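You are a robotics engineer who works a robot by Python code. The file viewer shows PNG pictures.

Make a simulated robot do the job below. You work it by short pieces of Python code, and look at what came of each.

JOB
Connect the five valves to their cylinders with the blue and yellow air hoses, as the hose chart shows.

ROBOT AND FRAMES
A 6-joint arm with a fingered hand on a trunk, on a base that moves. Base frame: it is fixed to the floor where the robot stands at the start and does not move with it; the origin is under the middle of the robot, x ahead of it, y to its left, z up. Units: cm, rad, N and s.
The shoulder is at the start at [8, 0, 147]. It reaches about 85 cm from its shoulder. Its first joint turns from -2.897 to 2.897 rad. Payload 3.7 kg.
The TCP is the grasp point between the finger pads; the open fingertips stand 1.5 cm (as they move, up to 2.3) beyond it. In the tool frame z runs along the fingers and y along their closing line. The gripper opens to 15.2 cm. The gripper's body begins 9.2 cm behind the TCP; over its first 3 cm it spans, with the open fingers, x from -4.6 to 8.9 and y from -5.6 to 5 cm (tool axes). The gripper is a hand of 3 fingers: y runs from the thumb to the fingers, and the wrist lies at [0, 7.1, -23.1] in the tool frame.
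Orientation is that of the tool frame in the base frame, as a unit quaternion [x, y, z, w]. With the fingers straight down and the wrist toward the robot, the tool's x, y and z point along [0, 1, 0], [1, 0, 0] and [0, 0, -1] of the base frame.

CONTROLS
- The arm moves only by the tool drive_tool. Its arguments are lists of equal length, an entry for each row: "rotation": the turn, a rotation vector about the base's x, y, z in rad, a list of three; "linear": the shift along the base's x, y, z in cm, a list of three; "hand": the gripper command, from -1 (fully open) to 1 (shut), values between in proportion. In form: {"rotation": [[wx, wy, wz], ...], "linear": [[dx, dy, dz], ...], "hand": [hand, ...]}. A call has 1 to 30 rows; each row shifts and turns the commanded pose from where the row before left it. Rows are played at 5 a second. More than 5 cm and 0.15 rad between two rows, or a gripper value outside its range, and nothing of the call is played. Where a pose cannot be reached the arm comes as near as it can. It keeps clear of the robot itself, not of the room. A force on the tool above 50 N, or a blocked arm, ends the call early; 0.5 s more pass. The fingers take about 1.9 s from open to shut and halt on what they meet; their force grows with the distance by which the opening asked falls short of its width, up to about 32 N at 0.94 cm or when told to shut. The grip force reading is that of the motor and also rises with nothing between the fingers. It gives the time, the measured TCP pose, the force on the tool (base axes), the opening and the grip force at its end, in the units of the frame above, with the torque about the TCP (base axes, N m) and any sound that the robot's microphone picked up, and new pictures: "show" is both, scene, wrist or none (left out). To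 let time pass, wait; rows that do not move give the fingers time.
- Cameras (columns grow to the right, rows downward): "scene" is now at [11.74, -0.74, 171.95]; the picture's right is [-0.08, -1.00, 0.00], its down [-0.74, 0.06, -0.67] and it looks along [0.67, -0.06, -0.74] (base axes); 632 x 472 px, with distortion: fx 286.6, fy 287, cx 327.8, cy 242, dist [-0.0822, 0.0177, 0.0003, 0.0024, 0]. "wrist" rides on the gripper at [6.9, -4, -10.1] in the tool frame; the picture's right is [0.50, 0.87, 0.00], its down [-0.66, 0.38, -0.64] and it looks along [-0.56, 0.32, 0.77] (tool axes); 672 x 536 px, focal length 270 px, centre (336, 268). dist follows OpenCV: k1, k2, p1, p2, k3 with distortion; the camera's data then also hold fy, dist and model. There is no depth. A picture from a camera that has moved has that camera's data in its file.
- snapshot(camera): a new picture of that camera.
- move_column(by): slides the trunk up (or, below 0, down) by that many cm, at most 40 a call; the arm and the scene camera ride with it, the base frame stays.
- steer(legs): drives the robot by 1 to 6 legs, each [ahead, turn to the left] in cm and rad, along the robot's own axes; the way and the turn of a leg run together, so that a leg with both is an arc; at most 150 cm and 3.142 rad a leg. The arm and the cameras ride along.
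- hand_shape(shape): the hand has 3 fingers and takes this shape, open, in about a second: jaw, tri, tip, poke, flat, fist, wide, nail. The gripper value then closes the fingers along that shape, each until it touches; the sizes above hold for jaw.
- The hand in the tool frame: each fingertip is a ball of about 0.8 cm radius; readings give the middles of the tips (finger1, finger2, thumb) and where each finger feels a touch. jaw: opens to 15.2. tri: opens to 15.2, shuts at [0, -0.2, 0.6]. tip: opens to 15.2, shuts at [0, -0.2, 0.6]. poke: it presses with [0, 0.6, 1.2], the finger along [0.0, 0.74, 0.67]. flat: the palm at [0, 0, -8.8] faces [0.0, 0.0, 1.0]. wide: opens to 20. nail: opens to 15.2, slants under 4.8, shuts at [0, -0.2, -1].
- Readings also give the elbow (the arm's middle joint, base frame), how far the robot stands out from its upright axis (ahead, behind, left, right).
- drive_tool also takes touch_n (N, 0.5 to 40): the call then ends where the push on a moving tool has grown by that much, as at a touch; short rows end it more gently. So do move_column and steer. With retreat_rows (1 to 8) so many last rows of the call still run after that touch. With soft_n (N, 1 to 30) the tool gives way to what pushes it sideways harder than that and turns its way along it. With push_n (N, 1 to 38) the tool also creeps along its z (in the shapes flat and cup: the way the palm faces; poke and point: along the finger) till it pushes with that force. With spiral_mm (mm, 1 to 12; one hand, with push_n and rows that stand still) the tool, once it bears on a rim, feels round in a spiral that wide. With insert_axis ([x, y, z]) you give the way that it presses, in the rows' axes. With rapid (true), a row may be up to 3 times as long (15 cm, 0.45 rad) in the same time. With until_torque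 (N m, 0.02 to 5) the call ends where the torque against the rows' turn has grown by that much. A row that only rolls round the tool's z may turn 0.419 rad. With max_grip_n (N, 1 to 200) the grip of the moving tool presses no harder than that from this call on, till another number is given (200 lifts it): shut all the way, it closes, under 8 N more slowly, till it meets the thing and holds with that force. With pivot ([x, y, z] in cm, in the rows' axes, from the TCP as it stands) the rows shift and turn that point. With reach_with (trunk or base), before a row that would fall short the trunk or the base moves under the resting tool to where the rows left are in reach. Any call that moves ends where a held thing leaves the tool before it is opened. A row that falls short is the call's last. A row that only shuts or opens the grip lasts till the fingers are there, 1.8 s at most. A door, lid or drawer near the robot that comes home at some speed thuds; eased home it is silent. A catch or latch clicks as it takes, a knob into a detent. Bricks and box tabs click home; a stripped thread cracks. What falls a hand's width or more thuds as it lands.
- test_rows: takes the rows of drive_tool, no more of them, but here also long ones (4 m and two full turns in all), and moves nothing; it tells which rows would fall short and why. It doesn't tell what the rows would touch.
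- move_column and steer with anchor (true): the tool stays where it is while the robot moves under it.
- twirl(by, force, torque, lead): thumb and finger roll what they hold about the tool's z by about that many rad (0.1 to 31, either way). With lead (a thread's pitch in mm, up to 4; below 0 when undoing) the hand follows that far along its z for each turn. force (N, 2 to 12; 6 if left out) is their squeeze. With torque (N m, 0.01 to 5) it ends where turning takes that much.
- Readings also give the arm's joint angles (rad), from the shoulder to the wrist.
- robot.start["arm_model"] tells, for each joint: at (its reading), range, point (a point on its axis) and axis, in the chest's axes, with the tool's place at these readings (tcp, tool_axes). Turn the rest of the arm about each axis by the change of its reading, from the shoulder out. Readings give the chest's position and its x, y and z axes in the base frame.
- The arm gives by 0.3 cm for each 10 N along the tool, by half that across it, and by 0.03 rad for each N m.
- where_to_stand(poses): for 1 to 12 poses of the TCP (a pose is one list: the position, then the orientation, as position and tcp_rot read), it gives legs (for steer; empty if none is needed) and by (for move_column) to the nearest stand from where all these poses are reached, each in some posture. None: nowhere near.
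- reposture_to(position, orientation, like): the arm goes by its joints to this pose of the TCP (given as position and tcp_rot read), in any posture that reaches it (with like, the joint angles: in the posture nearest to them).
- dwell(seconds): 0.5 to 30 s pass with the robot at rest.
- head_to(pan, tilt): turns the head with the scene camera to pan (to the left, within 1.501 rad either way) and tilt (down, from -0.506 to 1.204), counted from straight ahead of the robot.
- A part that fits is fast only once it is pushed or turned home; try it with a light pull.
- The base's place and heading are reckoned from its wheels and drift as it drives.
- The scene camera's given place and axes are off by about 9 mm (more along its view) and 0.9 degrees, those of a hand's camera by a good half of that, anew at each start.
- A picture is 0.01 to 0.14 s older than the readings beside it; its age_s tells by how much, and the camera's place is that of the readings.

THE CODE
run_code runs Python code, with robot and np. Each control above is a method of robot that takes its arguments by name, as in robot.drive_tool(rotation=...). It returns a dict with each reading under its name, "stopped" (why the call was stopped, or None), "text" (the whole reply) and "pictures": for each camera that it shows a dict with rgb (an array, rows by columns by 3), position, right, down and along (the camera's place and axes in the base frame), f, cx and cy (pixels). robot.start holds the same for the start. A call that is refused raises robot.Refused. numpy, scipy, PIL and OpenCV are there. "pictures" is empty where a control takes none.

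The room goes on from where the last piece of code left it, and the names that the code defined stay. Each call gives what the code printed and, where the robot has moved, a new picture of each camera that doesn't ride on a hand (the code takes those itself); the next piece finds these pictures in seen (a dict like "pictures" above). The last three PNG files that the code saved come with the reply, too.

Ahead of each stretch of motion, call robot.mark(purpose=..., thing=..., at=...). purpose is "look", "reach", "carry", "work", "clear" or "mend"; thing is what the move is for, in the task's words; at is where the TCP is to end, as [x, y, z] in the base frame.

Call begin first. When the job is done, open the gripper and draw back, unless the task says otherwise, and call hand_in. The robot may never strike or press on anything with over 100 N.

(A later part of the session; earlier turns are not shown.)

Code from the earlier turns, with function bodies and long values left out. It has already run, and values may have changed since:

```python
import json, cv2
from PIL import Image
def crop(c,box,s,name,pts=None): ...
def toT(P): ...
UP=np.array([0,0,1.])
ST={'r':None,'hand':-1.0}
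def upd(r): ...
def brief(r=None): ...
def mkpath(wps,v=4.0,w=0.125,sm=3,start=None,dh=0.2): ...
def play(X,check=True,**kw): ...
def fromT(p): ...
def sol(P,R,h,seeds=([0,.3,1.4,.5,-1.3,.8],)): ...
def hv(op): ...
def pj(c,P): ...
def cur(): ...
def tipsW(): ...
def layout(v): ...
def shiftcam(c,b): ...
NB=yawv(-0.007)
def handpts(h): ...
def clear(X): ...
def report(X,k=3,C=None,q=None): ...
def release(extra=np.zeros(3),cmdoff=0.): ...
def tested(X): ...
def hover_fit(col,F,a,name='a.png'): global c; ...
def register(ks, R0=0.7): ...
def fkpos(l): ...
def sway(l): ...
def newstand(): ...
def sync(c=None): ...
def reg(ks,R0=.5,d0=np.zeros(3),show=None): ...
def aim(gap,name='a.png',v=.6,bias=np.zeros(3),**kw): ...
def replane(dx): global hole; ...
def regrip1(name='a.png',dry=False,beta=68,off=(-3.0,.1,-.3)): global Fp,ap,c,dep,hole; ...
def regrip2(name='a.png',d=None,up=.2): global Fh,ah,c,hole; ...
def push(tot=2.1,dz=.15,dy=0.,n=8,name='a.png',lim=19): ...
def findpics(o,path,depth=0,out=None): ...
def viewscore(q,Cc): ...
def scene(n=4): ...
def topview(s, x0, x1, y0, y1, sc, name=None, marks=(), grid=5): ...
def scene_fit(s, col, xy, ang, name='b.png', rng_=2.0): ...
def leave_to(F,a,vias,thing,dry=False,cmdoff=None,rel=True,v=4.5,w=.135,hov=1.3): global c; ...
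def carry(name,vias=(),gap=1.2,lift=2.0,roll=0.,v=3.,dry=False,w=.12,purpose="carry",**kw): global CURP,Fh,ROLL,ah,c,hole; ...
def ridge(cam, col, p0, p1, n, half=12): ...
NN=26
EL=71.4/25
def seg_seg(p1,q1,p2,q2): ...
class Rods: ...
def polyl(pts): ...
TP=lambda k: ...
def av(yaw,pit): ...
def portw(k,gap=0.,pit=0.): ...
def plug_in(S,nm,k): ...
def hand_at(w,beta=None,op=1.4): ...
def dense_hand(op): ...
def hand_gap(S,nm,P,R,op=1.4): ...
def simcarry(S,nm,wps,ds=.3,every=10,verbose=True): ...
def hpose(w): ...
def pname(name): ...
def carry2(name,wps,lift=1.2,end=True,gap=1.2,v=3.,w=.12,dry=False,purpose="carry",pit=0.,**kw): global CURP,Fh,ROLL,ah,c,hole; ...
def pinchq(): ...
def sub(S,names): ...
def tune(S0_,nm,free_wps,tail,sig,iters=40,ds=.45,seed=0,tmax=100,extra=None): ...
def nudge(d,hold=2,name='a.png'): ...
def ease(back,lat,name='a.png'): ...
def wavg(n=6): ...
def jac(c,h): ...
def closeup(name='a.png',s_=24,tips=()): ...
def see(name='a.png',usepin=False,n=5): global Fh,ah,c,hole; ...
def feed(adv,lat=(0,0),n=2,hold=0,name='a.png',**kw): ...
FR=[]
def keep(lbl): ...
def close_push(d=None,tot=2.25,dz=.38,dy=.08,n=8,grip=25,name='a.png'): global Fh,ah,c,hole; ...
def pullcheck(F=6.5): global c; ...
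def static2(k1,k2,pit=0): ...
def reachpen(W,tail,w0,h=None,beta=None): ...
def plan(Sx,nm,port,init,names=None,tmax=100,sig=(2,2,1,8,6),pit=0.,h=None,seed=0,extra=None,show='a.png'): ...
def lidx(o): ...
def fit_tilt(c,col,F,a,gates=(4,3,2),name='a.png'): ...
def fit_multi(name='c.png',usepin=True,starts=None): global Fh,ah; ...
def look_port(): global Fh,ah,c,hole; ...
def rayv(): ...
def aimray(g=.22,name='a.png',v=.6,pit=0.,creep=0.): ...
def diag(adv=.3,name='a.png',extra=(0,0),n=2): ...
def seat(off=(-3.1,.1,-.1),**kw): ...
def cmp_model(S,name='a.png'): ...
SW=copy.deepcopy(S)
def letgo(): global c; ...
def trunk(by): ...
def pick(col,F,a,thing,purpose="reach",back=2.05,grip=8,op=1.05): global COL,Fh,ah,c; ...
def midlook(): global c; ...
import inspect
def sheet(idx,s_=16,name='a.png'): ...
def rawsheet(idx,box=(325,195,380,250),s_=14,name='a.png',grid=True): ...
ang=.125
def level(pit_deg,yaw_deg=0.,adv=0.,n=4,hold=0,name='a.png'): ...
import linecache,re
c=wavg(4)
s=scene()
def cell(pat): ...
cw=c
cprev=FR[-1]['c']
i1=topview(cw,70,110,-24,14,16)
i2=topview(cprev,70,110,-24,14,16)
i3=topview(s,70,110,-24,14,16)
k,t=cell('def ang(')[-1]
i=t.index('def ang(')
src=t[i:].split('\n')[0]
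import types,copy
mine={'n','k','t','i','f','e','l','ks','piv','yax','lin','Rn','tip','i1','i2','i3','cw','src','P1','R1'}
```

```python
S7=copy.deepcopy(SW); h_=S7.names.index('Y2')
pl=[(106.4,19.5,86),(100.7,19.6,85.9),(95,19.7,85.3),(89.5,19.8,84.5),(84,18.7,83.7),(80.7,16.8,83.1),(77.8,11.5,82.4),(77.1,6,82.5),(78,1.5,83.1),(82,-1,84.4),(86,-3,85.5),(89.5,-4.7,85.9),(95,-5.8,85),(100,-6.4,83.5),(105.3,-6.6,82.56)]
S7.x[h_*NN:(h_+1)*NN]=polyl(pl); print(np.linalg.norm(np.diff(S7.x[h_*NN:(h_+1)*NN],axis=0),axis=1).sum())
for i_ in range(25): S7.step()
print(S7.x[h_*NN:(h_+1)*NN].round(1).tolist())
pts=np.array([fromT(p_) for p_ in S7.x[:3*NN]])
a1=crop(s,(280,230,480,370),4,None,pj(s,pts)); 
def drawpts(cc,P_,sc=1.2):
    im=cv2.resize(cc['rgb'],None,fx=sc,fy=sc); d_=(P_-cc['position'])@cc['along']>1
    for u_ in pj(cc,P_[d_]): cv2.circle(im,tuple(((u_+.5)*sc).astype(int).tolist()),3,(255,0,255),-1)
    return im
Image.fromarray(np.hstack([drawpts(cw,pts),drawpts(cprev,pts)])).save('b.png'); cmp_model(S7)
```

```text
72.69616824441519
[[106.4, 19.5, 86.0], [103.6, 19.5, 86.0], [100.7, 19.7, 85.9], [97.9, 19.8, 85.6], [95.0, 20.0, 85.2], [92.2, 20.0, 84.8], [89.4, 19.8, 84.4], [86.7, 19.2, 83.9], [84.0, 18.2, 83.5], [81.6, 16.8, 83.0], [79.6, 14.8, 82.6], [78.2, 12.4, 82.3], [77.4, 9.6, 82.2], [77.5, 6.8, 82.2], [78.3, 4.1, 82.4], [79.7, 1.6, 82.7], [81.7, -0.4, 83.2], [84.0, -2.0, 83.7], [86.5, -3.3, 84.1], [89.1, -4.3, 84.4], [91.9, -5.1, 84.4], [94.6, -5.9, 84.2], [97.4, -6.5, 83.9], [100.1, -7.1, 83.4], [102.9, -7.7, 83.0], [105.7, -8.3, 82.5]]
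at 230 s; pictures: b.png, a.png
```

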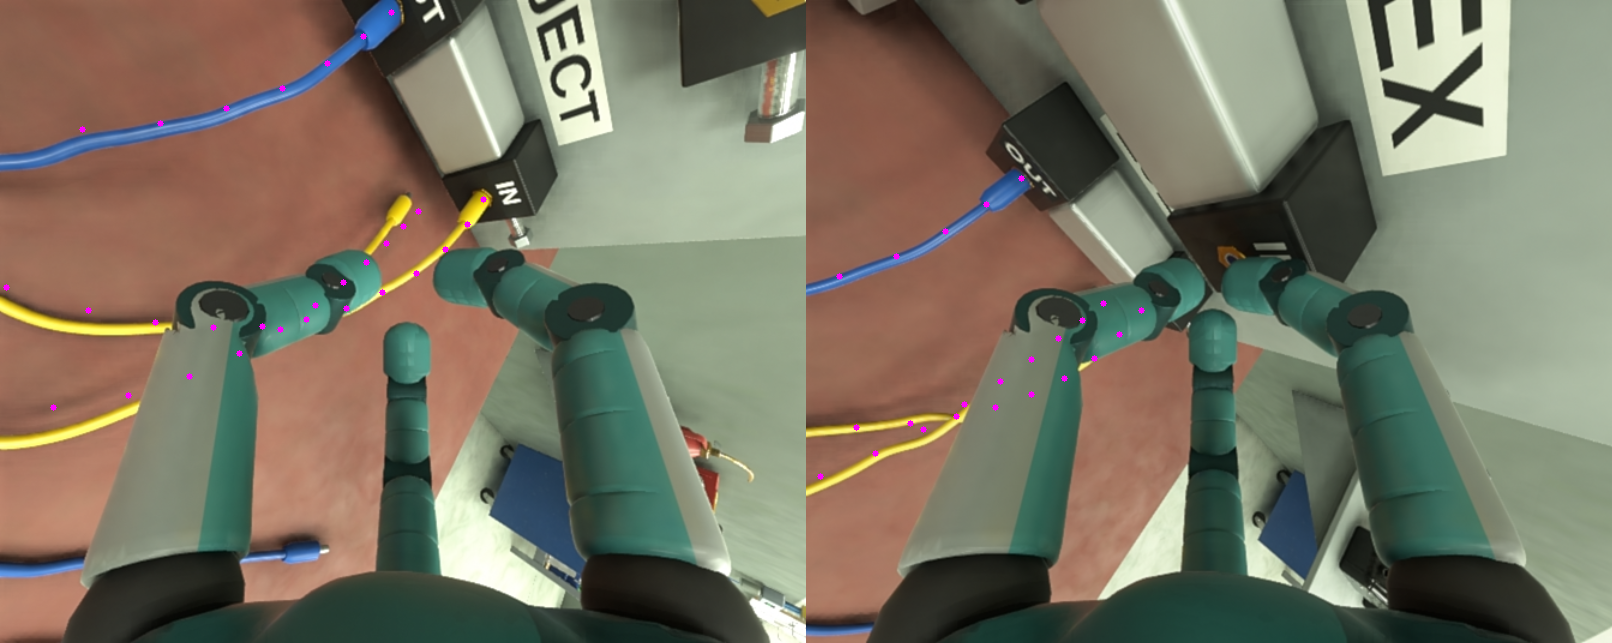

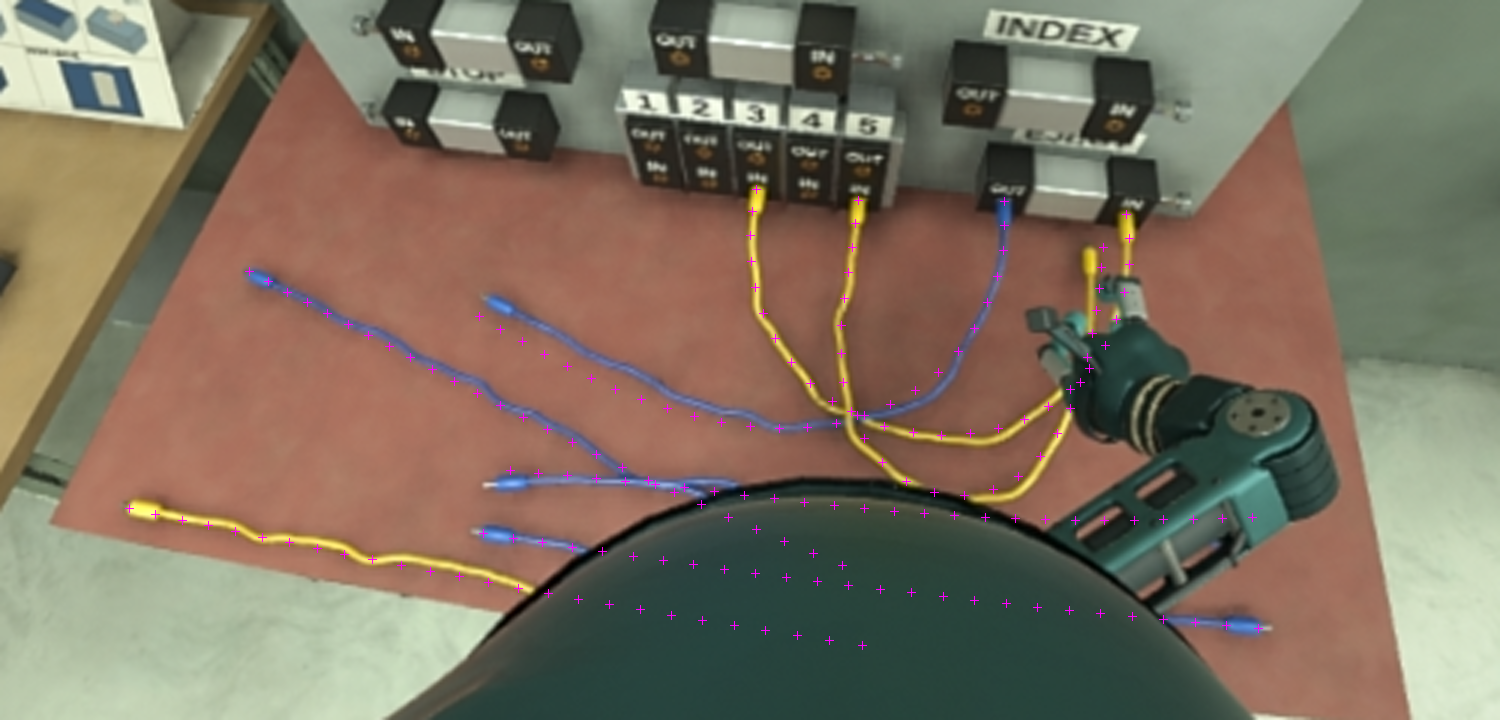

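```python
def simmid(S,hn,i,wps,ds=.4,clampit=True):
    h=S.names.index(hn); a_,b_=h*NN+i,h*NN+i+1; d=S.x[b_]-S.x[a_]; d/=np.linalg.norm(d)
    W=np.array([np.r_[.3*S.x[a_]+.7*S.x[b_],ang(d)]]+[list(w) for w in wps],float)
    dd=np.diff(W,axis=0); s_=np.r_[0,np.cumsum(np.maximum(np.linalg.norm(dd[:,:3],axis=1),np.linalg.norm(dd[:,3:],axis=1)*.25)+1e-6)]
    tt=np.linspace(0,s_[-1],int(s_[-1]/ds)+2)[1:]; Wi=np.array([np.interp(tt,s_,W[:,j]) for j in range(5)]).T; tr=[]
    for w in Wi:
        if clampit:
            u=av(*w[3:]); S.fix[a_]=w[:3]-.7*EL*u; S.fix[b_]=w[:3]+.3*EL*u; S.step()
        else: S.step(pin=((a_,b_),w[:3]))
        tr.append(S.x[h*NN+NN-1].copy())
    S.fix.pop(a_,None); S.fix.pop(b_,None)
    for j in range(12): S.step()
    return np.array(tr)
import time as _t
ims=[]
for wps in ([(78,0,89,-32,5),(71,-1,93,-45,5),(70,3,88,-55,5),(69,6,84,-60,0)],[(79,-1,92,-32,10),(75,-3,97,-55,10),(76,2,91,-75,5),(77,8,84,-80,0)]):
  for cl in (True,False):
    t0=_t.time(); S_=sub(S7,['Y1','Y2','B2']); tr=simmid(S_,'Y2',16,wps,clampit=cl); F_,a_=S_.pose('Y2R'); print(F_.round(1),ang(a_).round(0),round(_t.time()-t0,1))
    ims.append(S_.draw(None,tr,sc=9)[:,500:])
Image.fromarray(np.vstack([np.hstack(ims[:2]),np.hstack(ims[2:])])).save('a.png')
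```

```text
[89.4 -4.5 85.3] [-7. 12.] 2.4
[ 83.7 -12.4  82.5] [-42.  -2.] 2.3
[94.6 -7.  83.5] [-33.  -2.] 2.6
[95.  -7.3 82.5] [-36.  -5.] 2.6
at 230 s; pictures: a.png
```

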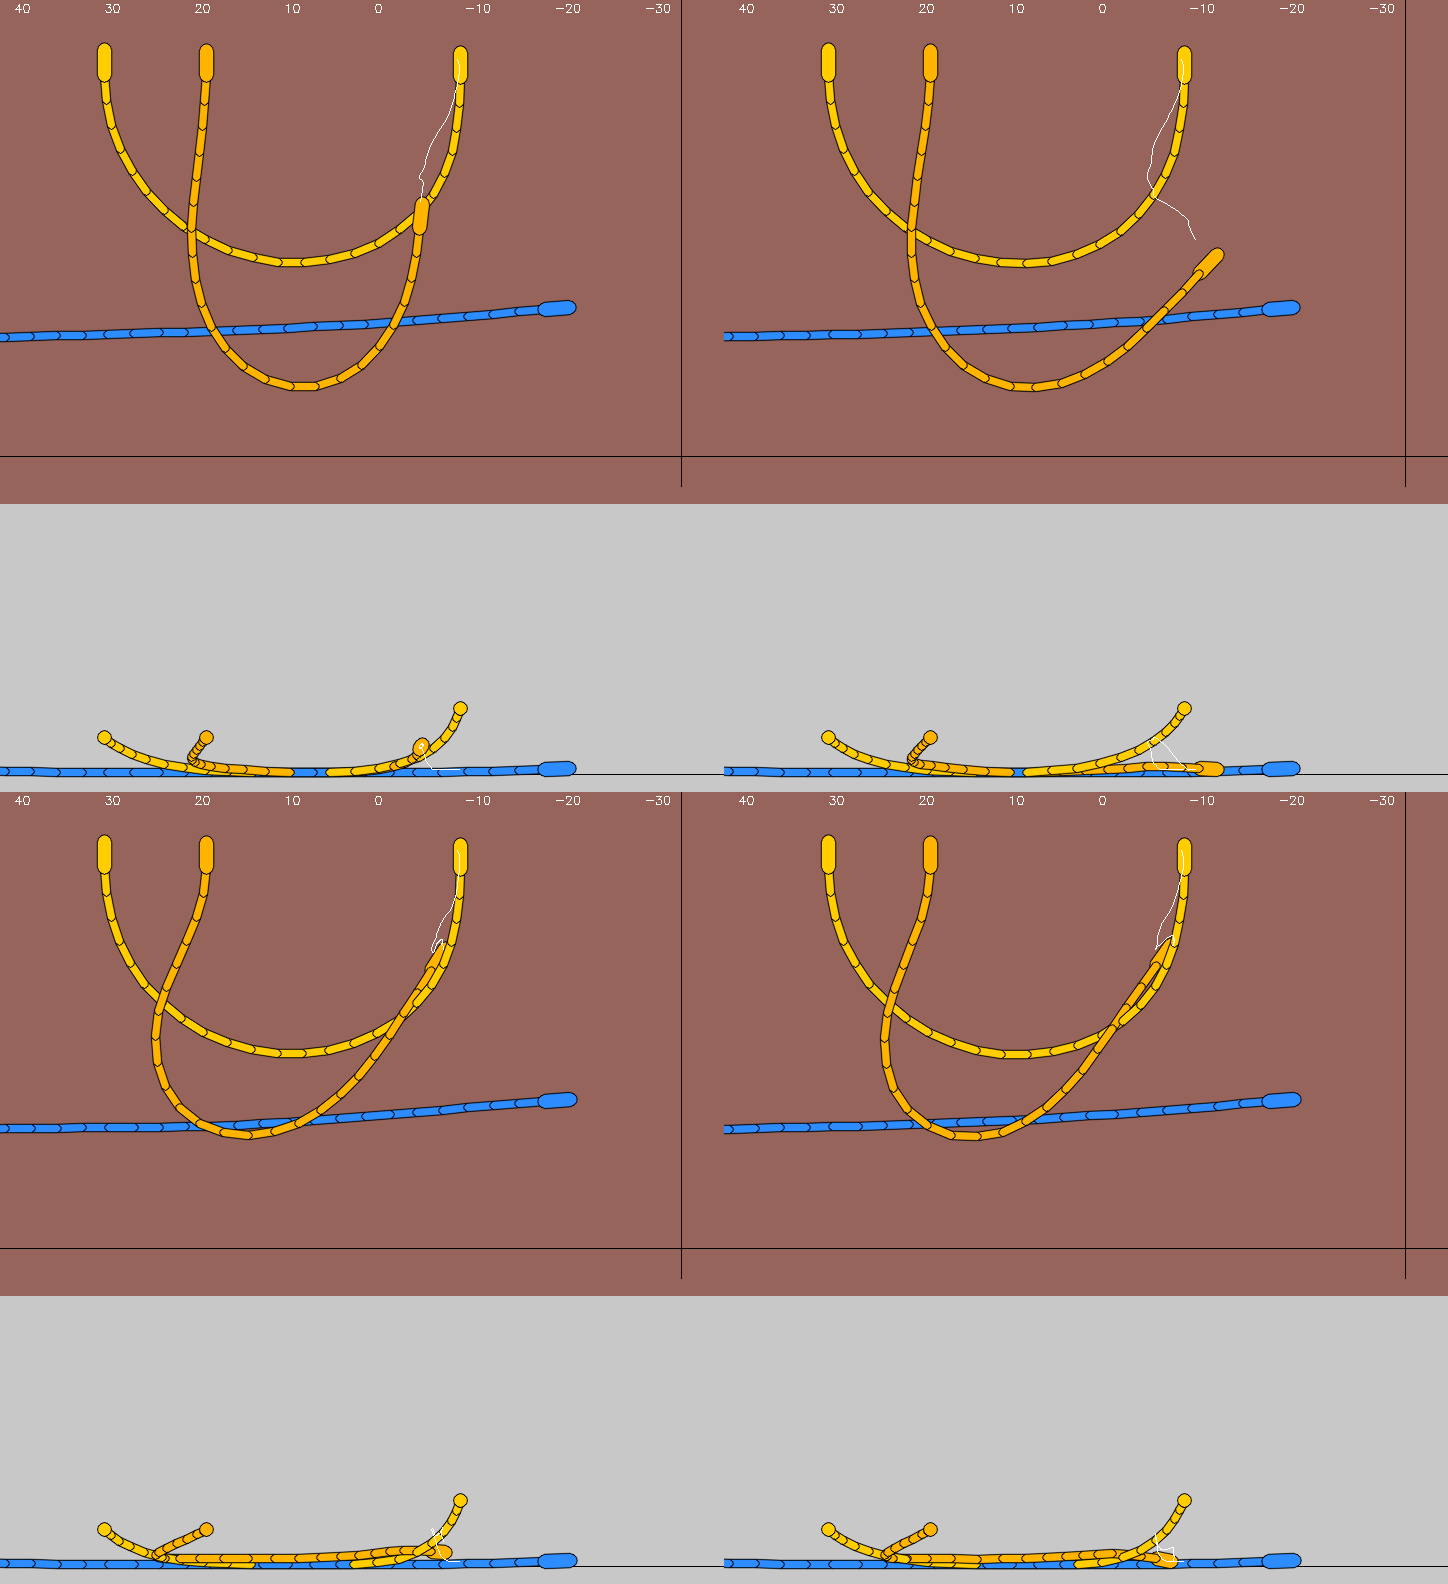

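```python
ims=[]
for wps in ([(78,0,89,-32,5),(70,1,95,-45,5),(69,0,90,-60,5),(70,-1,84,-65,0)],[(78,0,88,-32,5),(69,2,91,-45,5),(67.5,3,87,-60,5),(67.5,3,84,-65,0)],[(77,0,90,-32,5),(70,1,99,-45,5),(71,-1,92,-65,5),(72,0,84,-70,0)]):
  for cl in (True,False):
    S_=sub(S7,['Y1','Y2','B2']); tr=simmid(S_,'Y2',16,wps,clampit=cl); F_,a_=S_.pose('Y2R'); print(F_.round(1),ang(a_).round(0))
    ims.append(S_.draw(None,tr,sc=7)[:,400:])
Image.fromarray(np.vstack([np.hstack(ims[0::2]),np.hstack(ims[1::2])])).save('a.png')
for w in [(83,-1.5,83.6,-30,10),(78,0,89,-32,5),(70,1,95,-45,5),(69,2,91,-45,5),(67.5,3,84,-65,0),(70,-1,84,-65,0)]:
    for b in (35,50):
        print(w,b,sol(*hand_at(np.array(w,float),beta=np.radians(b)),145.23))
```

```text
[90.9 -5.8 86. ] [ 9. 15.]
[ 80.5 -21.8  83.7] [-55.   4.]
[88.6 -4.7 85.1] [ 2. 12.]
[ 79.8 -16.5  83.2] [-45.   4.]
[ 81.9 -21.6  82.5] [-59.  -3.]
[ 80.  -22.2  83.3] [-63.   2.]
(83, -1.5, 83.6, -30, 10) 35 [ 1.01 -0.14  1.56  0.7  -1.43  0.21]
(83, -1.5, 83.6, -30, 10) 50 [ 1.12 -0.21  1.44  0.9  -1.25 -0.18]
(78, 0, 89, -32, 5) 35 [ 1.12 -0.25  1.9   0.66 -1.72  0.35]
(78, 0, 89, -32, 5) 50 [ 1.28 -0.35  1.83  0.79 -1.54 -0.02]
(70, 1, 95, -45, 5) 35 [ 1.45 -0.43  2.25  0.68 -1.92  0.38]
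(70, 1, 95, -45, 5) 50 [ 1.72 -0.54  2.17  0.78 -1.79 -0.07]
(69, 2, 91, -45, 5) 35 [ 1.51 -0.47  2.12  0.64 -1.83  0.22]
(69, 2, 91, -45, 5) 50 [ 1.82 -0.55  2.02  0.74 -1.75 -0.25]
(67.5, 3, 84, -65, 0) 35 [ 1.36 -0.53  1.92  0.63 -1.38  0.51]
(67.5, 3, 84, -65, 0) 50 [ 1.56 -0.62  1.81  0.8  -1.18  0.04]
(70, -1, 84, -65, 0) 35 [ 1.26 -0.4   1.85  0.63 -1.37  0.63]
(70, -1, 84, -65, 0) 50 [ 1.32 -0.51  1.78  0.78 -1.07  0.27]
at 230 s; pictures: a.png
```

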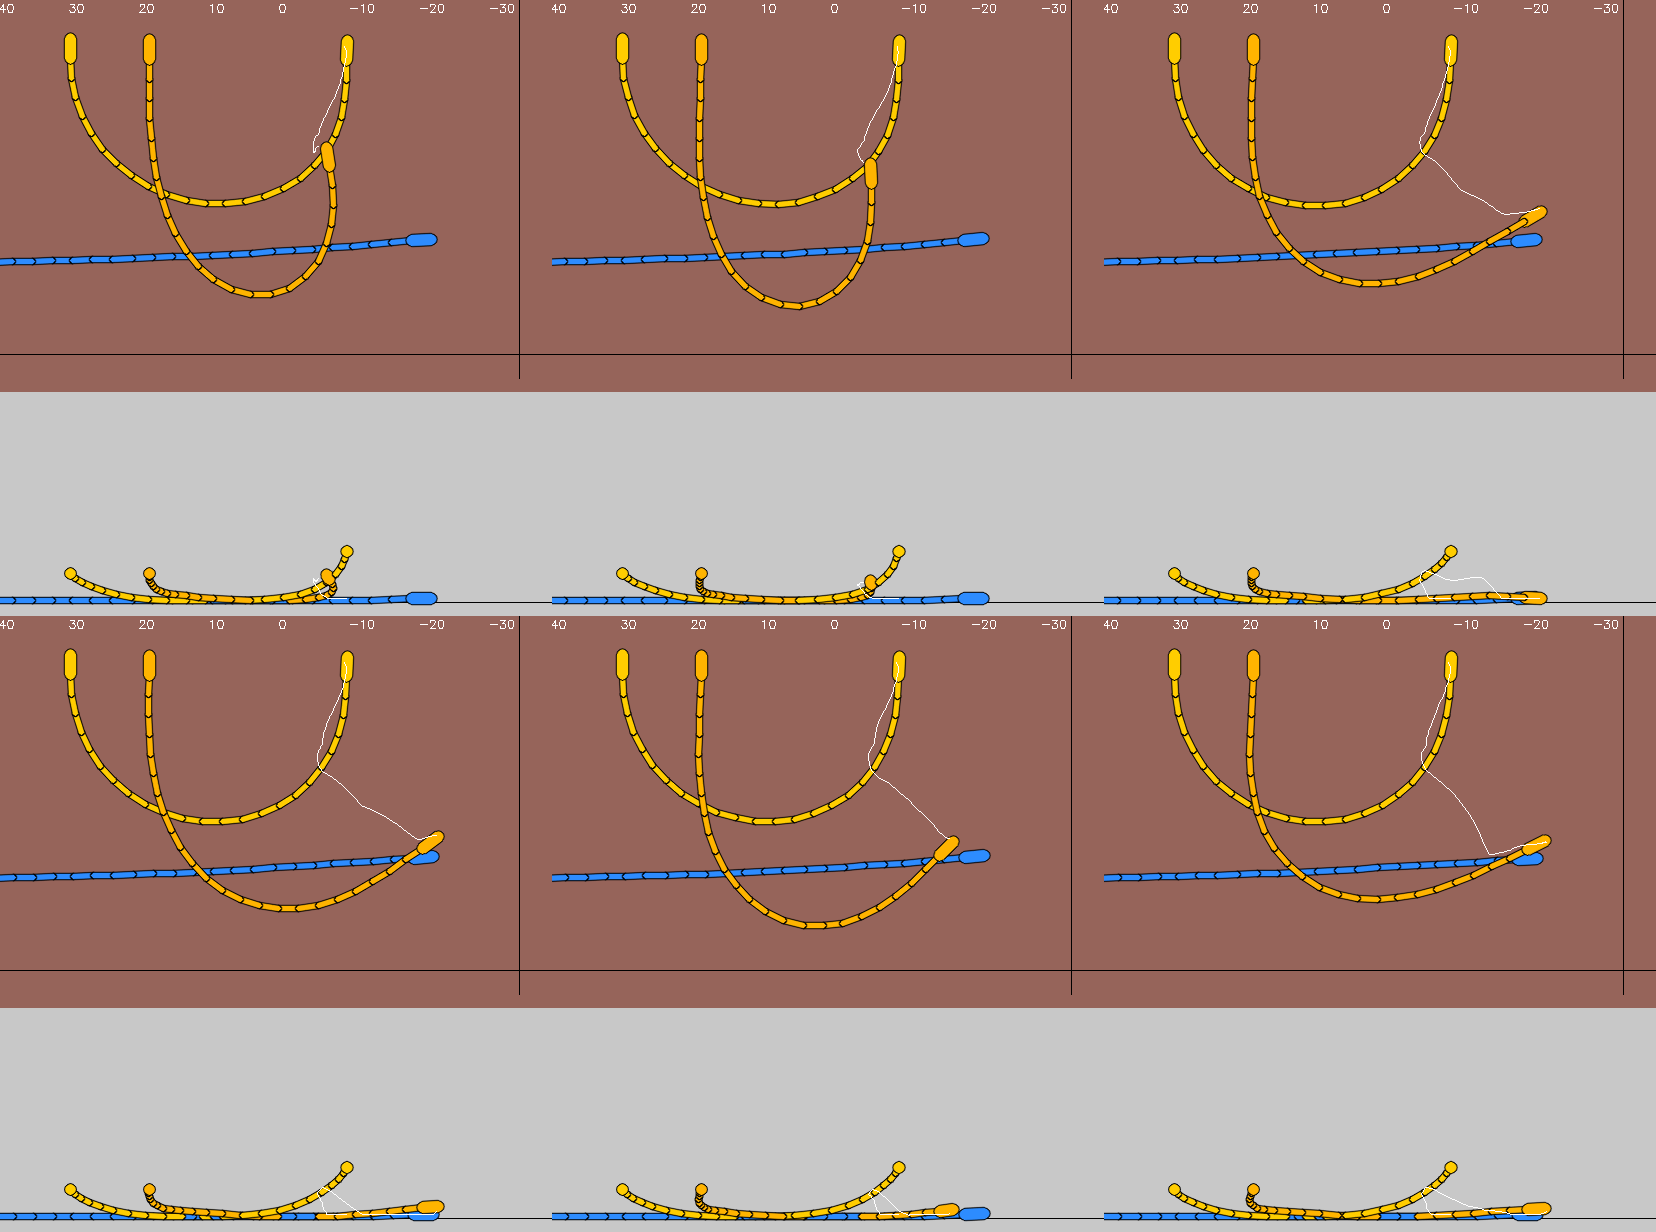

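```python
ims=[]
cands=([(80,-1,90,-32,5),(76,-3,99,-50,5),(76,-4,92,-70,5),(76,-3,84,-72,0)],[(79,-1,90,-32,5),(75,-4,98,-50,0),(74,-5,92,-70,0),(74,-5,84,-72,0)],[(80,-1,91,-32,5),(77,-3,102,-55,5),(77,-3,94,-72,5),(78,-1,84,-75,0)])
for wps in cands:
  for cl in (True,False):
    S_=sub(S7,['Y1','Y2','B2']); tr=simmid(S_,'Y2',16,wps,clampit=cl); F_,a_=S_.pose('Y2R'); print(F_.round(1),ang(a_).round(0))
    ims.append(S_.draw(None,tr,sc=7)[:,400:])
  for w in wps: print('   ',w,[sol(*hand_at(np.array(w,float),beta=np.radians(b)),145.23) for b in (35,45)])
Image.fromarray(np.vstack([np.hstack(ims[0::2]),np.hstack(ims[1::2])])).save('a.png')
for h_ in (145.23,140,135):
    print(h_,[sol(*hand_at(np.array(w,float),beta=np.radians(60)),h_) for w in [(74.6,-12,83,-76,0),(75,-14,83,-66,0)]])
```

```text
[97.1 -6.3 87.4] [ 7. 14.]
[98.  -6.6 87.4] [ 5. 12.]
    (80, -1, 90, -32, 5) [array([ 1.06, -0.2 ,  1.9 ,  0.66, -1.72,  0.43]), array([ 1.14, -0.28,  1.87,  0.74, -1.58,  0.2 ])]
    (76, -3, 99, -50, 5) [array([ 1.14, -0.25,  2.29,  0.68, -1.85,  0.82]), array([ 1.2 , -0.38,  2.28,  0.71, -1.64,  0.6 ])]
    (76, -4, 92, -70, 5) [array([ 0.95, -0.33,  2.08,  0.51, -1.33,  1.08]), array([ 0.89, -0.43,  2.05,  0.49, -1.04,  0.98])]
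    (76, -3, 84, -72, 0) [array([ 0.93, -0.29,  1.78,  0.54, -1.15,  1.05]), array([ 0.86, -0.37,  1.75,  0.53, -0.87,  0.97])]
[94.6 -7.7 87.8] [16. 19.]
[95.5 -5.6 86.8] [21. 12.]
    (79, -1, 90, -32, 5) [array([ 1.1 , -0.21,  1.91,  0.66, -1.75,  0.39]), array([ 1.19, -0.29,  1.88,  0.74, -1.61,  0.17])]
    (75, -4, 98, -50, 0) [array([ 1.18, -0.18,  2.23,  0.68, -1.95,  0.84]), array([ 1.24, -0.31,  2.25,  0.7 , -1.76,  0.64])]
    (74, -5, 92, -70, 0) [array([ 1.09, -0.28,  2.07,  0.56, -1.51,  1.04]), array([ 1.06, -0.39,  2.07,  0.55, -1.25,  0.91])]
    (74, -5, 84, -72, 0) [array([ 1.07, -0.27,  1.76,  0.58, -1.22,  0.92]), array([ 1.03, -0.35,  1.74,  0.61, -0.97,  0.79])]
[ 84.1 -24.   82.6] [-68.   2.]
[100.   -7.6  87.5] [-7.  9.]
    (80, -1, 91, -32, 5) [array([ 1.06, -0.2 ,  1.93,  0.66, -1.75,  0.45]), array([ 1.14, -0.28,  1.91,  0.74, -1.6 ,  0.23])]
    (77, -3, 102, -55, 5) [array([ 1.05, -0.22,  2.38,  0.64, -1.86,  1.03]), array([ 1.07, -0.36,  2.39,  0.64, -1.61,  0.83])]
    (77, -3, 94, -72, 5) [array([ 0.85, -0.33,  2.15,  0.44, -1.33,  1.24]), array([ 0.76, -0.43,  2.13,  0.37, -1.04,  1.19])]
    (78, -1, 84, -75, 0) [array([ 0.75, -0.29,  1.78,  0.46, -1.04,  1.27]), array([ 0.63, -0.36,  1.75,  0.35, -0.76,  1.3 ])]
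145.23 [array([ 1.07, -0.25,  1.45,  0.81, -0.6 ,  0.44]), array([ 1.26, -0.17,  1.38,  0.92, -0.87,  0.12])]
140 [array([ 1.07, -0.31,  1.71,  0.64, -0.75,  0.65]), array([ 1.26, -0.23,  1.65,  0.8 , -1.  ,  0.32])]
135 [array([ 1.07, -0.34,  1.93,  0.55, -0.9 ,  0.79]), array([ 1.26, -0.26,  1.86,  0.73, -1.14,  0.46])]
at 230 s; pictures: a.png
```

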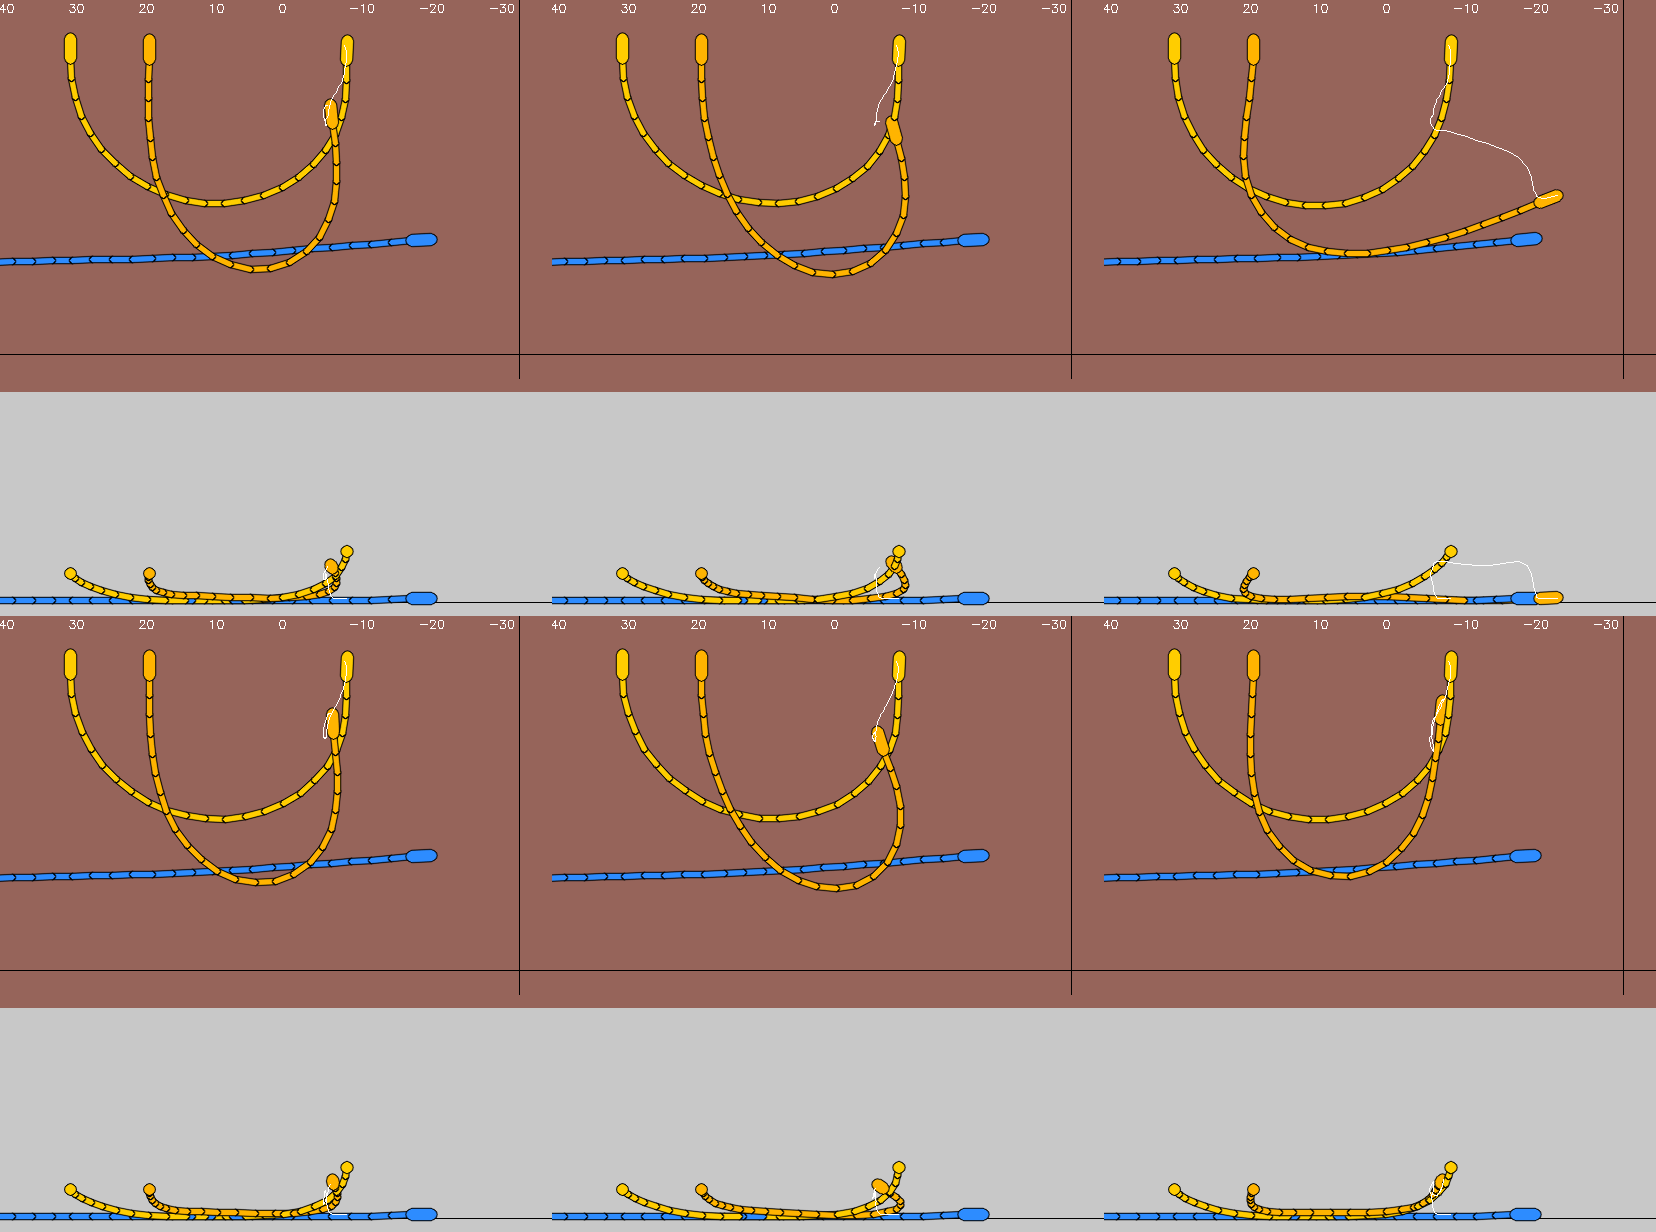

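```python
ims=[]
cands=([(80,-1,92,-32,5),(77,-4,106,-50,0),(77,-6,104,-65,0),(75,0,84,-70,0)],[(80,-1,92,-32,5),(78,-5,107,-50,0),(78,-8,102,-65,0),(75,2,84,-70,0)],[(80,-1,92,-32,5),(76,-3,104,-50,0),(74,-6,100,-65,0),(73,3,84,-65,0)])
for wps in cands:
  for cl in (True,False):
    S_=sub(S7,['Y1','Y2','B2']); tr=simmid(S_,'Y2',16,wps,clampit=cl); F_,a_=S_.pose('Y2R'); print(F_.round(1),ang(a_).round(0))
    ims.append(S_.draw(None,tr,sc=7)[:,400:])
  for w in wps: print('   ',w,[sol(*hand_at(np.array(w,float),beta=np.radians(b)),145.23) for b in (25,35,45)])
Image.fromarray(np.vstack([np.hstack(ims[0::2]),np.hstack(ims[1::2])])).save('a.png')
```

```text
[ 83.8 -22.   82.5] [-62.   0.]
[ 75.6 -23.8  82.6] [-80.   2.]
    (80, -1, 92, -32, 5) [array([ 0.99, -0.09,  1.94,  0.63, -1.94,  0.66]), array([ 1.06, -0.2 ,  1.97,  0.67, -1.78,  0.47]), array([ 1.14, -0.29,  1.95,  0.74, -1.63,  0.25])]
    (77, -4, 106, -50, 0) [None, None, array([ 1.14, -0.17,  2.47,  0.74, -1.98,  0.95])]
    (77, -6, 104, -65, 0) [None, array([ 1.03, -0.07,  2.37,  0.62, -1.95,  1.3 ]), array([ 1.01, -0.21,  2.42,  0.55, -1.72,  1.15])]
    (75, 0, 84, -70, 0) [array([ 0.96, -0.27,  1.82,  0.57, -1.37,  1.11]), array([ 0.89, -0.37,  1.83,  0.55, -1.13,  1.03]), array([ 0.8 , -0.45,  1.8 ,  0.54, -0.84,  0.96])]
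[ 83.5 -20.1  82.5] [-61.  -1.]
[ 76.6 -21.7  82.6] [-76.   2.]
    (80, -1, 92, -32, 5) [array([ 0.99, -0.09,  1.94,  0.63, -1.94,  0.66]), array([ 1.06, -0.2 ,  1.97,  0.67, -1.78,  0.47]), array([ 1.14, -0.29,  1.95,  0.74, -1.63,  0.25])]
    (78, -5, 107, -50, 0) [None, None, array([ 1.12, -0.11,  2.46,  0.75, -2.  ,  1.  ])]
    (78, -8, 102, -65, 0) [None, array([ 1.04, -0.04,  2.25,  0.6 , -1.88,  1.24]), array([ 1.02, -0.17,  2.3 ,  0.55, -1.66,  1.1 ])]
    (75, 2, 84, -70, 0) [array([ 0.9 , -0.32,  1.85,  0.56, -1.33,  1.16]), array([ 0.81, -0.41,  1.86,  0.53, -1.07,  1.1 ]), array([ 0.69, -0.48,  1.82,  0.48, -0.77,  1.09])]
[ 81.5 -19.1  82.5] [-62.  -2.]
[ 70.  -20.5  82.6] [-87.   2.]
    (80, -1, 92, -32, 5) [array([ 0.99, -0.09,  1.94,  0.63, -1.94,  0.66]), array([ 1.06, -0.2 ,  1.97,  0.67, -1.78,  0.47]), array([ 1.14, -0.29,  1.95,  0.74, -1.63,  0.25])]
    (76, -3, 104, -50, 0) [None, None, array([ 1.17, -0.25,  2.45,  0.73, -1.92,  0.86])]
    (74, -6, 100, -65, 0) [None, array([ 1.15, -0.17,  2.3 ,  0.62, -1.86,  1.11]), array([ 1.16, -0.31,  2.33,  0.6 , -1.63,  0.94])]
    (73, 3, 84, -65, 0) [array([ 0.99, -0.36,  1.88,  0.59, -1.42,  1.  ]), array([ 0.94, -0.46,  1.89,  0.59, -1.17,  0.88]), array([ 0.87, -0.54,  1.84,  0.63, -0.88,  0.76])]
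at 230 s; pictures: a.png
```

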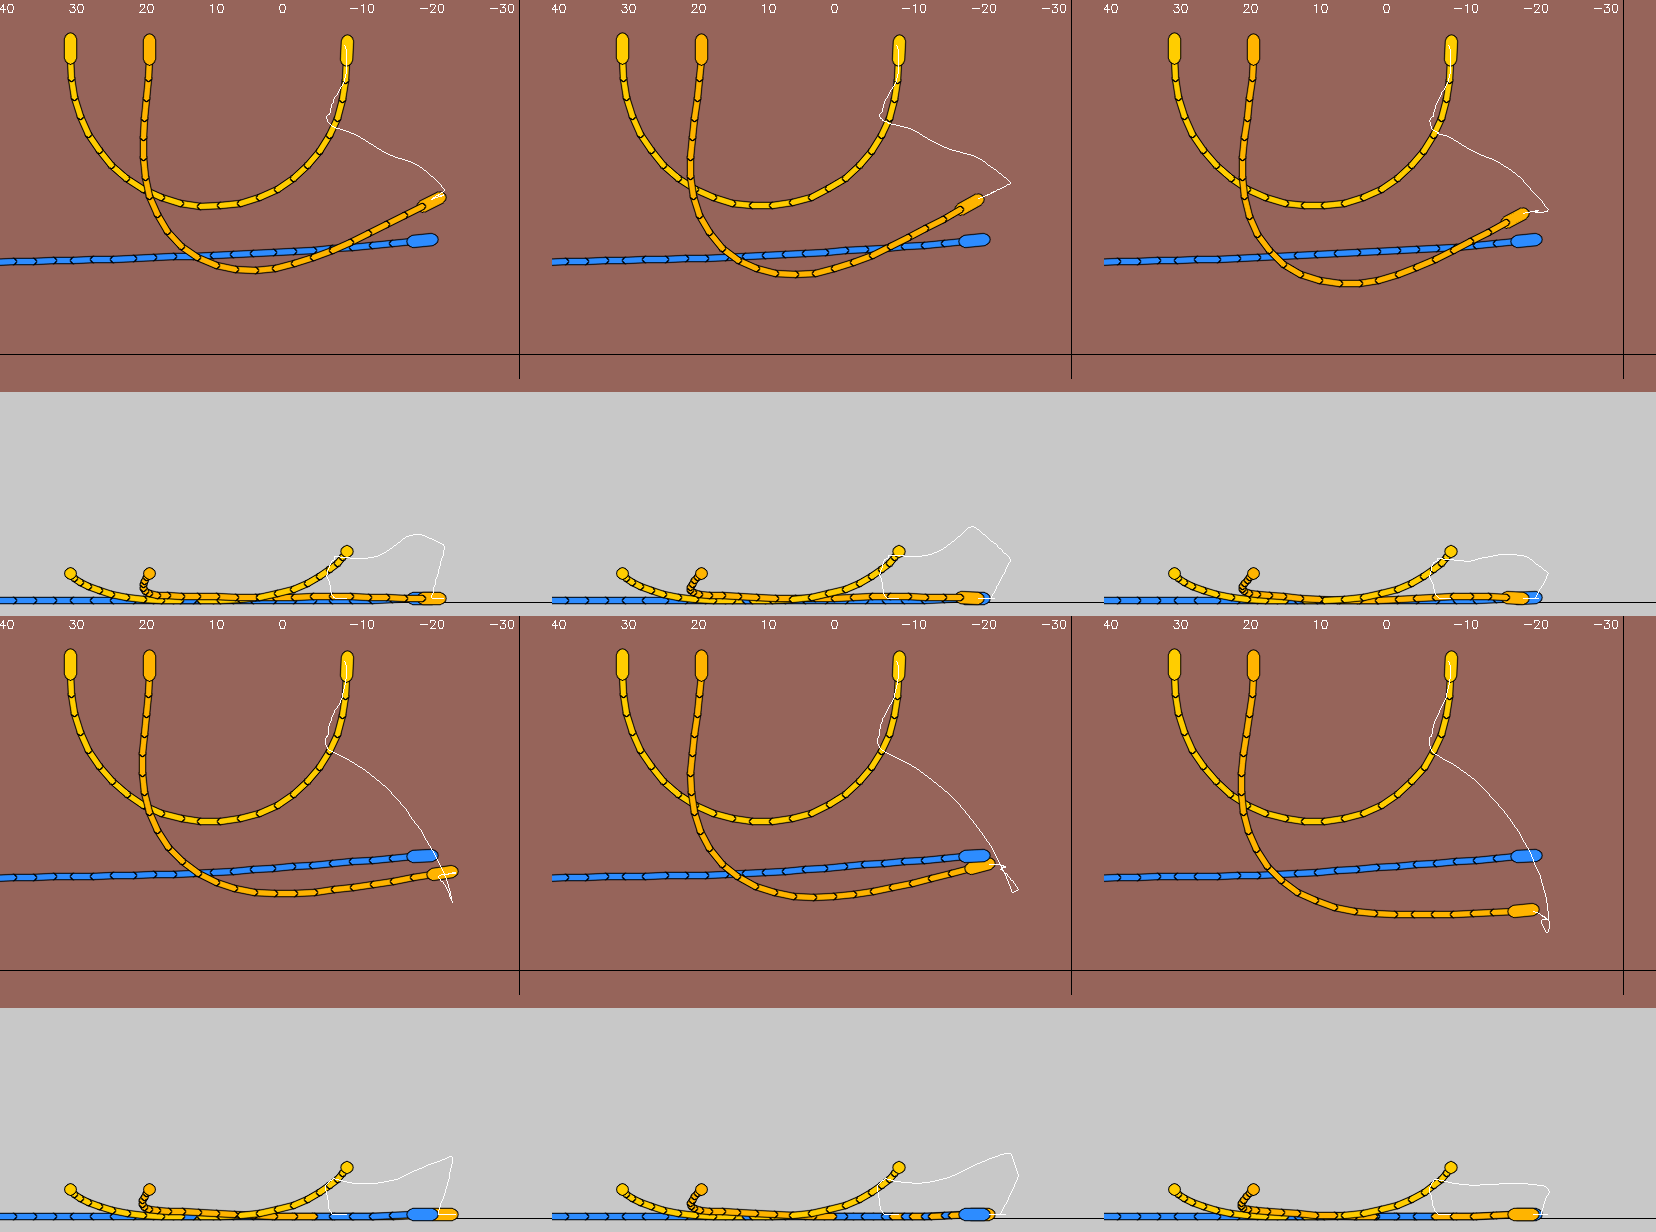

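```python
P1,R1=hand_at(np.array([82.6,-1.3,86.8,-32,0]),beta=np.radians(56))
P,R=cur()
X=mkpath([(P1+2.5*UP+1.0*NB,R1,hv(2.6),4.),(P1,R1,hv(2.6),2.)],w=.12)
report(X,2)
robot.mark(purpose="mend",thing="the loop of the yellow hose from 5 IN, to draw its fallen plug out from under the other hose",at=(P1-3.5*UP).tolist())
r=play(tested(X)); brief()
c=wavg(4); Image.fromarray(c['rgb']).resize((1344,1072),Image.BICUBIC).save('a.png'); print(toT(c['position']),toT(tipsW()))
```

```text
[[ 0.95  0.13  1.65  0.76 -1.9   0.13  0.   91.04 -2.96 96.43 12.56 12.43]
 [ 0.97  0.03  1.71  0.77 -1.8   0.15  0.   89.37 -2.58 95.06 14.28 11.06]
 [ 1.01 -0.15  1.77  0.78 -1.57  0.16  0.   86.04 -1.84 92.33 17.77  8.32]
 [ 1.05 -0.25  1.72  0.8  -1.38  0.12  0.   83.38 -1.34 89.41 20.58  5.4 ]
 [ 1.07 -0.26  1.66  0.82 -1.33  0.06  0.   82.56 -1.27 87.8  21.42  3.79]
 [ 1.07 -0.26  1.66  0.82 -1.33  0.06  0.   82.56 -1.27 87.8  21.42  3.79]]
t 231.8 stop None P [80.2, -20.2, 87.86] F [0.1, -0.8, 0.8] w 2.53 ff 0.0 q [1.072, -0.253, 0.0, 1.66, 0.819, -1.332, 0.058] chest z 145.23
   fingertips [[1.83, 0.99, 0.6], [-1.77, 0.92, 0.58], [0.01, -2.13, 0.61]]
   joints allow a turn about the tool's z of [2.094, -3.665]
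[80.99  7.31 96.26] [[84.03 -2.15 89.24]
 [81.61 -2.69 86.63]
 [83.5   0.29 86.63]]
at 232 s; pictures: scene, a.png
```

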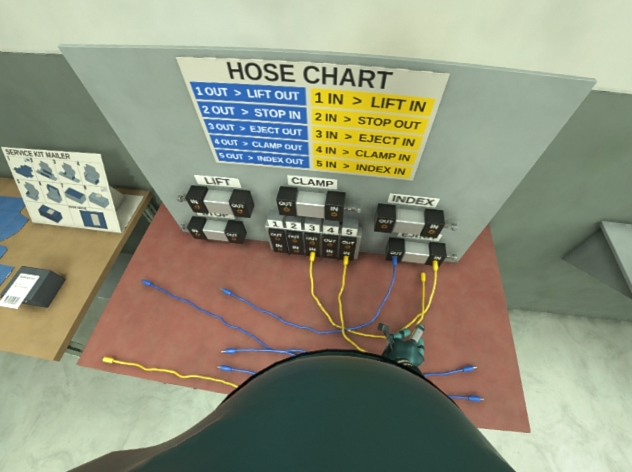

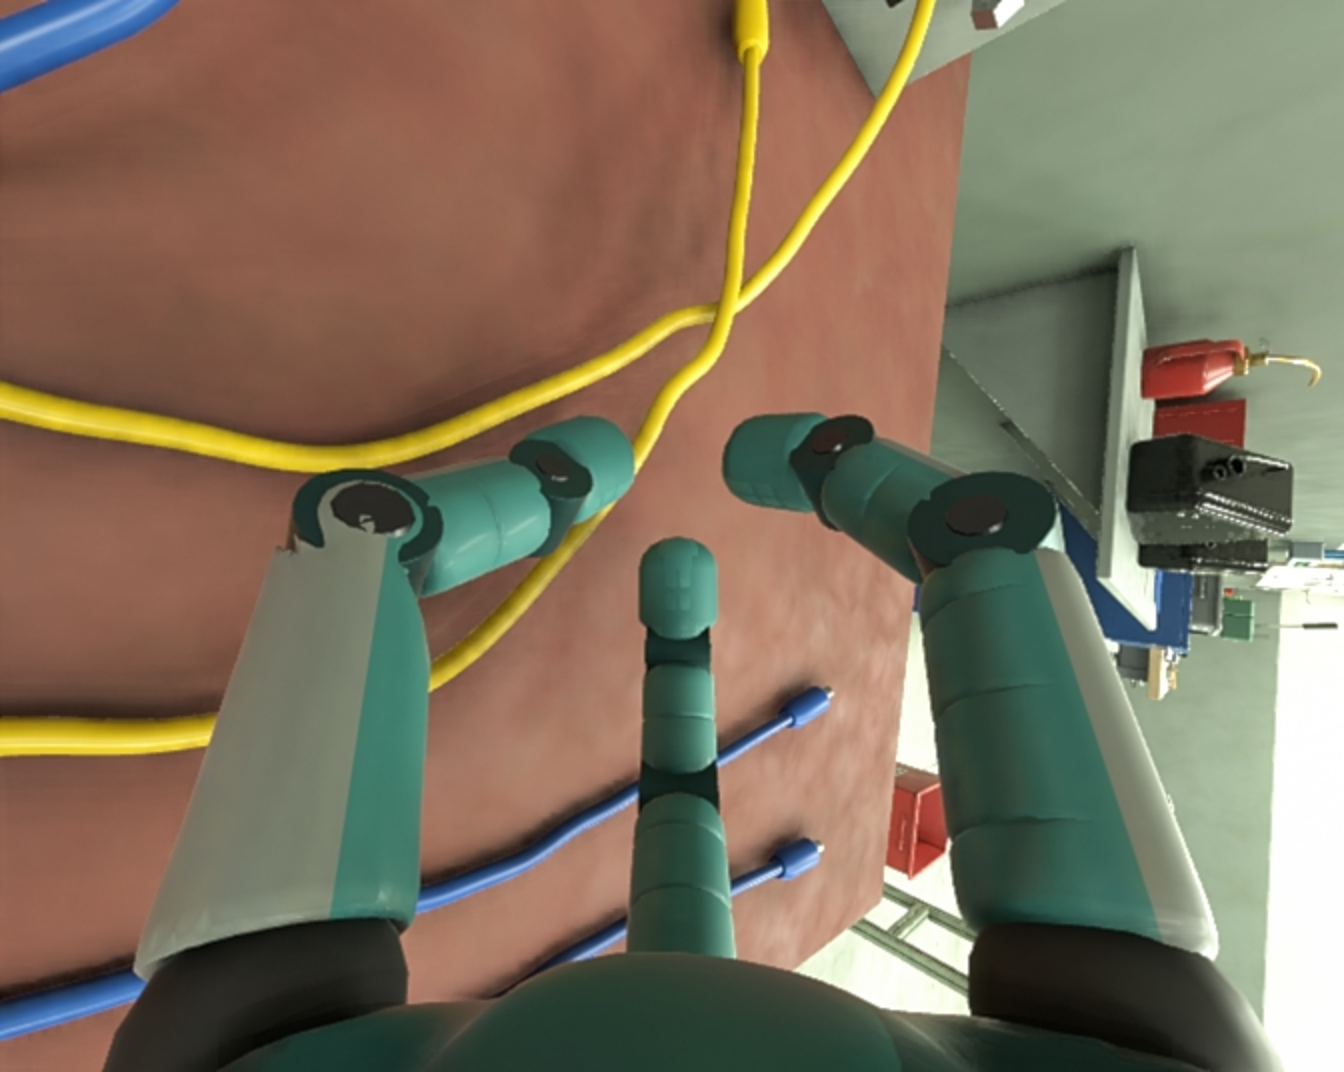

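```python
def ymask(cc):
    a=cc['rgb'].astype(float); return np.clip((np.minimum(a[...,0],a[...,1]*1.15)-a[...,2]-45)/50,0,1)*(a[...,1]>.72*a[...,0])
from scipy.ndimage import map_coordinates,gaussian_filter
def rayw(cc,u,v):
    d=cc['along']+cc['right']*(u-cc['cx'])/cc['f']+cc['down']*(v-cc['cy'])/cc['f']; return d/np.linalg.norm(d)
Ms=[(cc,gaussian_filter(ymask(cc),.8)) for cc in (cprev,cw,s)]
for u,v in [(470,655),(520,598),(560,555),(590,522),(645,440),(675,390),(710,355),(728,310)]:
    d=rayw(c,u/2-.25,v/2-.25); zs=np.arange(82,86.5,.05); Pz=c['position']+((zs-c['position'][2])/d[2])[:,None]*d; out=[]
    for cc,M in Ms:
        uv=pj(cc,Pz); m=map_coordinates(M,[uv[:,1],uv[:,0]],order=1)
        pk=[zs[j].round(2) for j in range(1,len(m)-1) if m[j]>.3 and m[j]>=m[j-1] and m[j]>m[j+1]]; out.append([toT(Pz[np.argmin(abs(zs-z_))]).round(1).tolist() for z_ in pk])
    print(u,v,out)
```

```text
470 655 [[], [[79.2, 2.3, 86.4]], [[78.8, 1.2, 84.2]]]
520 598 [[], [[80.2, -0.2, 83.7], [80.2, -0.0, 84.0]], [[80.2, 0.1, 84.1]]]
560 555 [[], [[81.4, -0.7, 84.4]], [[81.4, -0.5, 84.7]]]
590 522 [[[82.7, -2.9, 82.4], [82.7, -2.8, 82.6], [82.6, -2.6, 82.8], [82.6, -2.5, 83.0], [82.6, -2.3, 83.2]], [[82.3, -0.4, 85.9]], [[82.4, -1.1, 84.9]]]
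645 440 [[[85.4, -3.3, 83.9], [85.3, -3.0, 84.3], [85.2, -3.0, 84.4], [85.2, -2.9, 84.5], [85.1, -2.7, 84.6], [85.0, -2.3, 85.1], [84.6, -1.4, 86.2]], [], [[85.1, -2.6, 84.8]]]
675 390 [[[88.2, -5.8, 82.3], [88.1, -5.6, 82.5], [88.0, -5.4, 82.7], [87.9, -5.2, 82.9], [87.8, -5.0, 83.1], [87.6, -4.8, 83.3], [87.5, -4.7, 83.5], [87.5, -4.5, 83.7], [87.4, -4.3, 83.9], [87.3, -4.1, 84.1], [87.2, -4.0, 84.2], [87.1, -3.8, 84.4], [87.0, -3.7, 84.6], [86.9, -3.5, 84.7], [86.8, -3.4, 84.9], [86.8, -3.3, 85.0], [86.7, -3.2, 85.1], [86.7, -3.1, 85.2]], [], []]
710 355 [[[88.9, -5.2, 84.3], [88.8, -5.1, 84.5], [88.6, -4.9, 84.7], [88.5, -4.7, 84.8], [88.4, -4.6, 85.0], [88.3, -4.4, 85.1], [88.2, -4.2, 85.3], [88.1, -4.1, 85.4], [88.0, -3.9, 85.6], [87.9, -3.8, 85.7], [87.8, -3.6, 85.9], [87.7, -3.4, 86.0], [87.6, -3.3, 86.2], [87.6, -3.2, 86.3]], [], []]
728 310 [[[90.6, -5.7, 84.4], [90.3, -5.2, 84.9]], [], []]
at 232 s; pictures: none, as the robot has not moved
```

```python
P,R=cur(); d=fromT([0,-.1,-3.15])
lin=[(d*.45).tolist(),(d*.4).tolist(),(d*.15).tolist()]+[[0,0,0]]*4
r=upd(robot.drive_tool(rotation=[[0,0,0]]*7,linear=lin,hand=[hv(2.6)]*3+[hv(1.4)]+[hv(.35)]*3,max_grip_n=6)); ST['hand']=hv(.35); brief()
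c=wavg(4); Image.fromarray(c['rgb']).resize((1344,1072),Image.BICUBIC).save('a.png'); print(toT(tipsW()))
```

```text
t 234.5 stop None P [80.01, -20.29, 84.57] F [0.0, -0.6, -0.7] w 0.54 ff 5.5 q [1.077, -0.218, 0.0, 1.501, 0.843, -1.251, -0.042] chest z 145.23
   mean force [0.08, -0.08, 0.14]
   fingertips [[0.85, 0.48, 0.62], [-0.89, 0.49, 0.68], [-0.03, -1.05, 0.66]]
   joints allow a turn about the tool's z of [2.094, -3.665]
[[83.42 -2.01 85.06]
 [82.28 -2.34 83.78]
 [83.19 -0.83 83.77]]
at 235 s; pictures: scene, a.png
```

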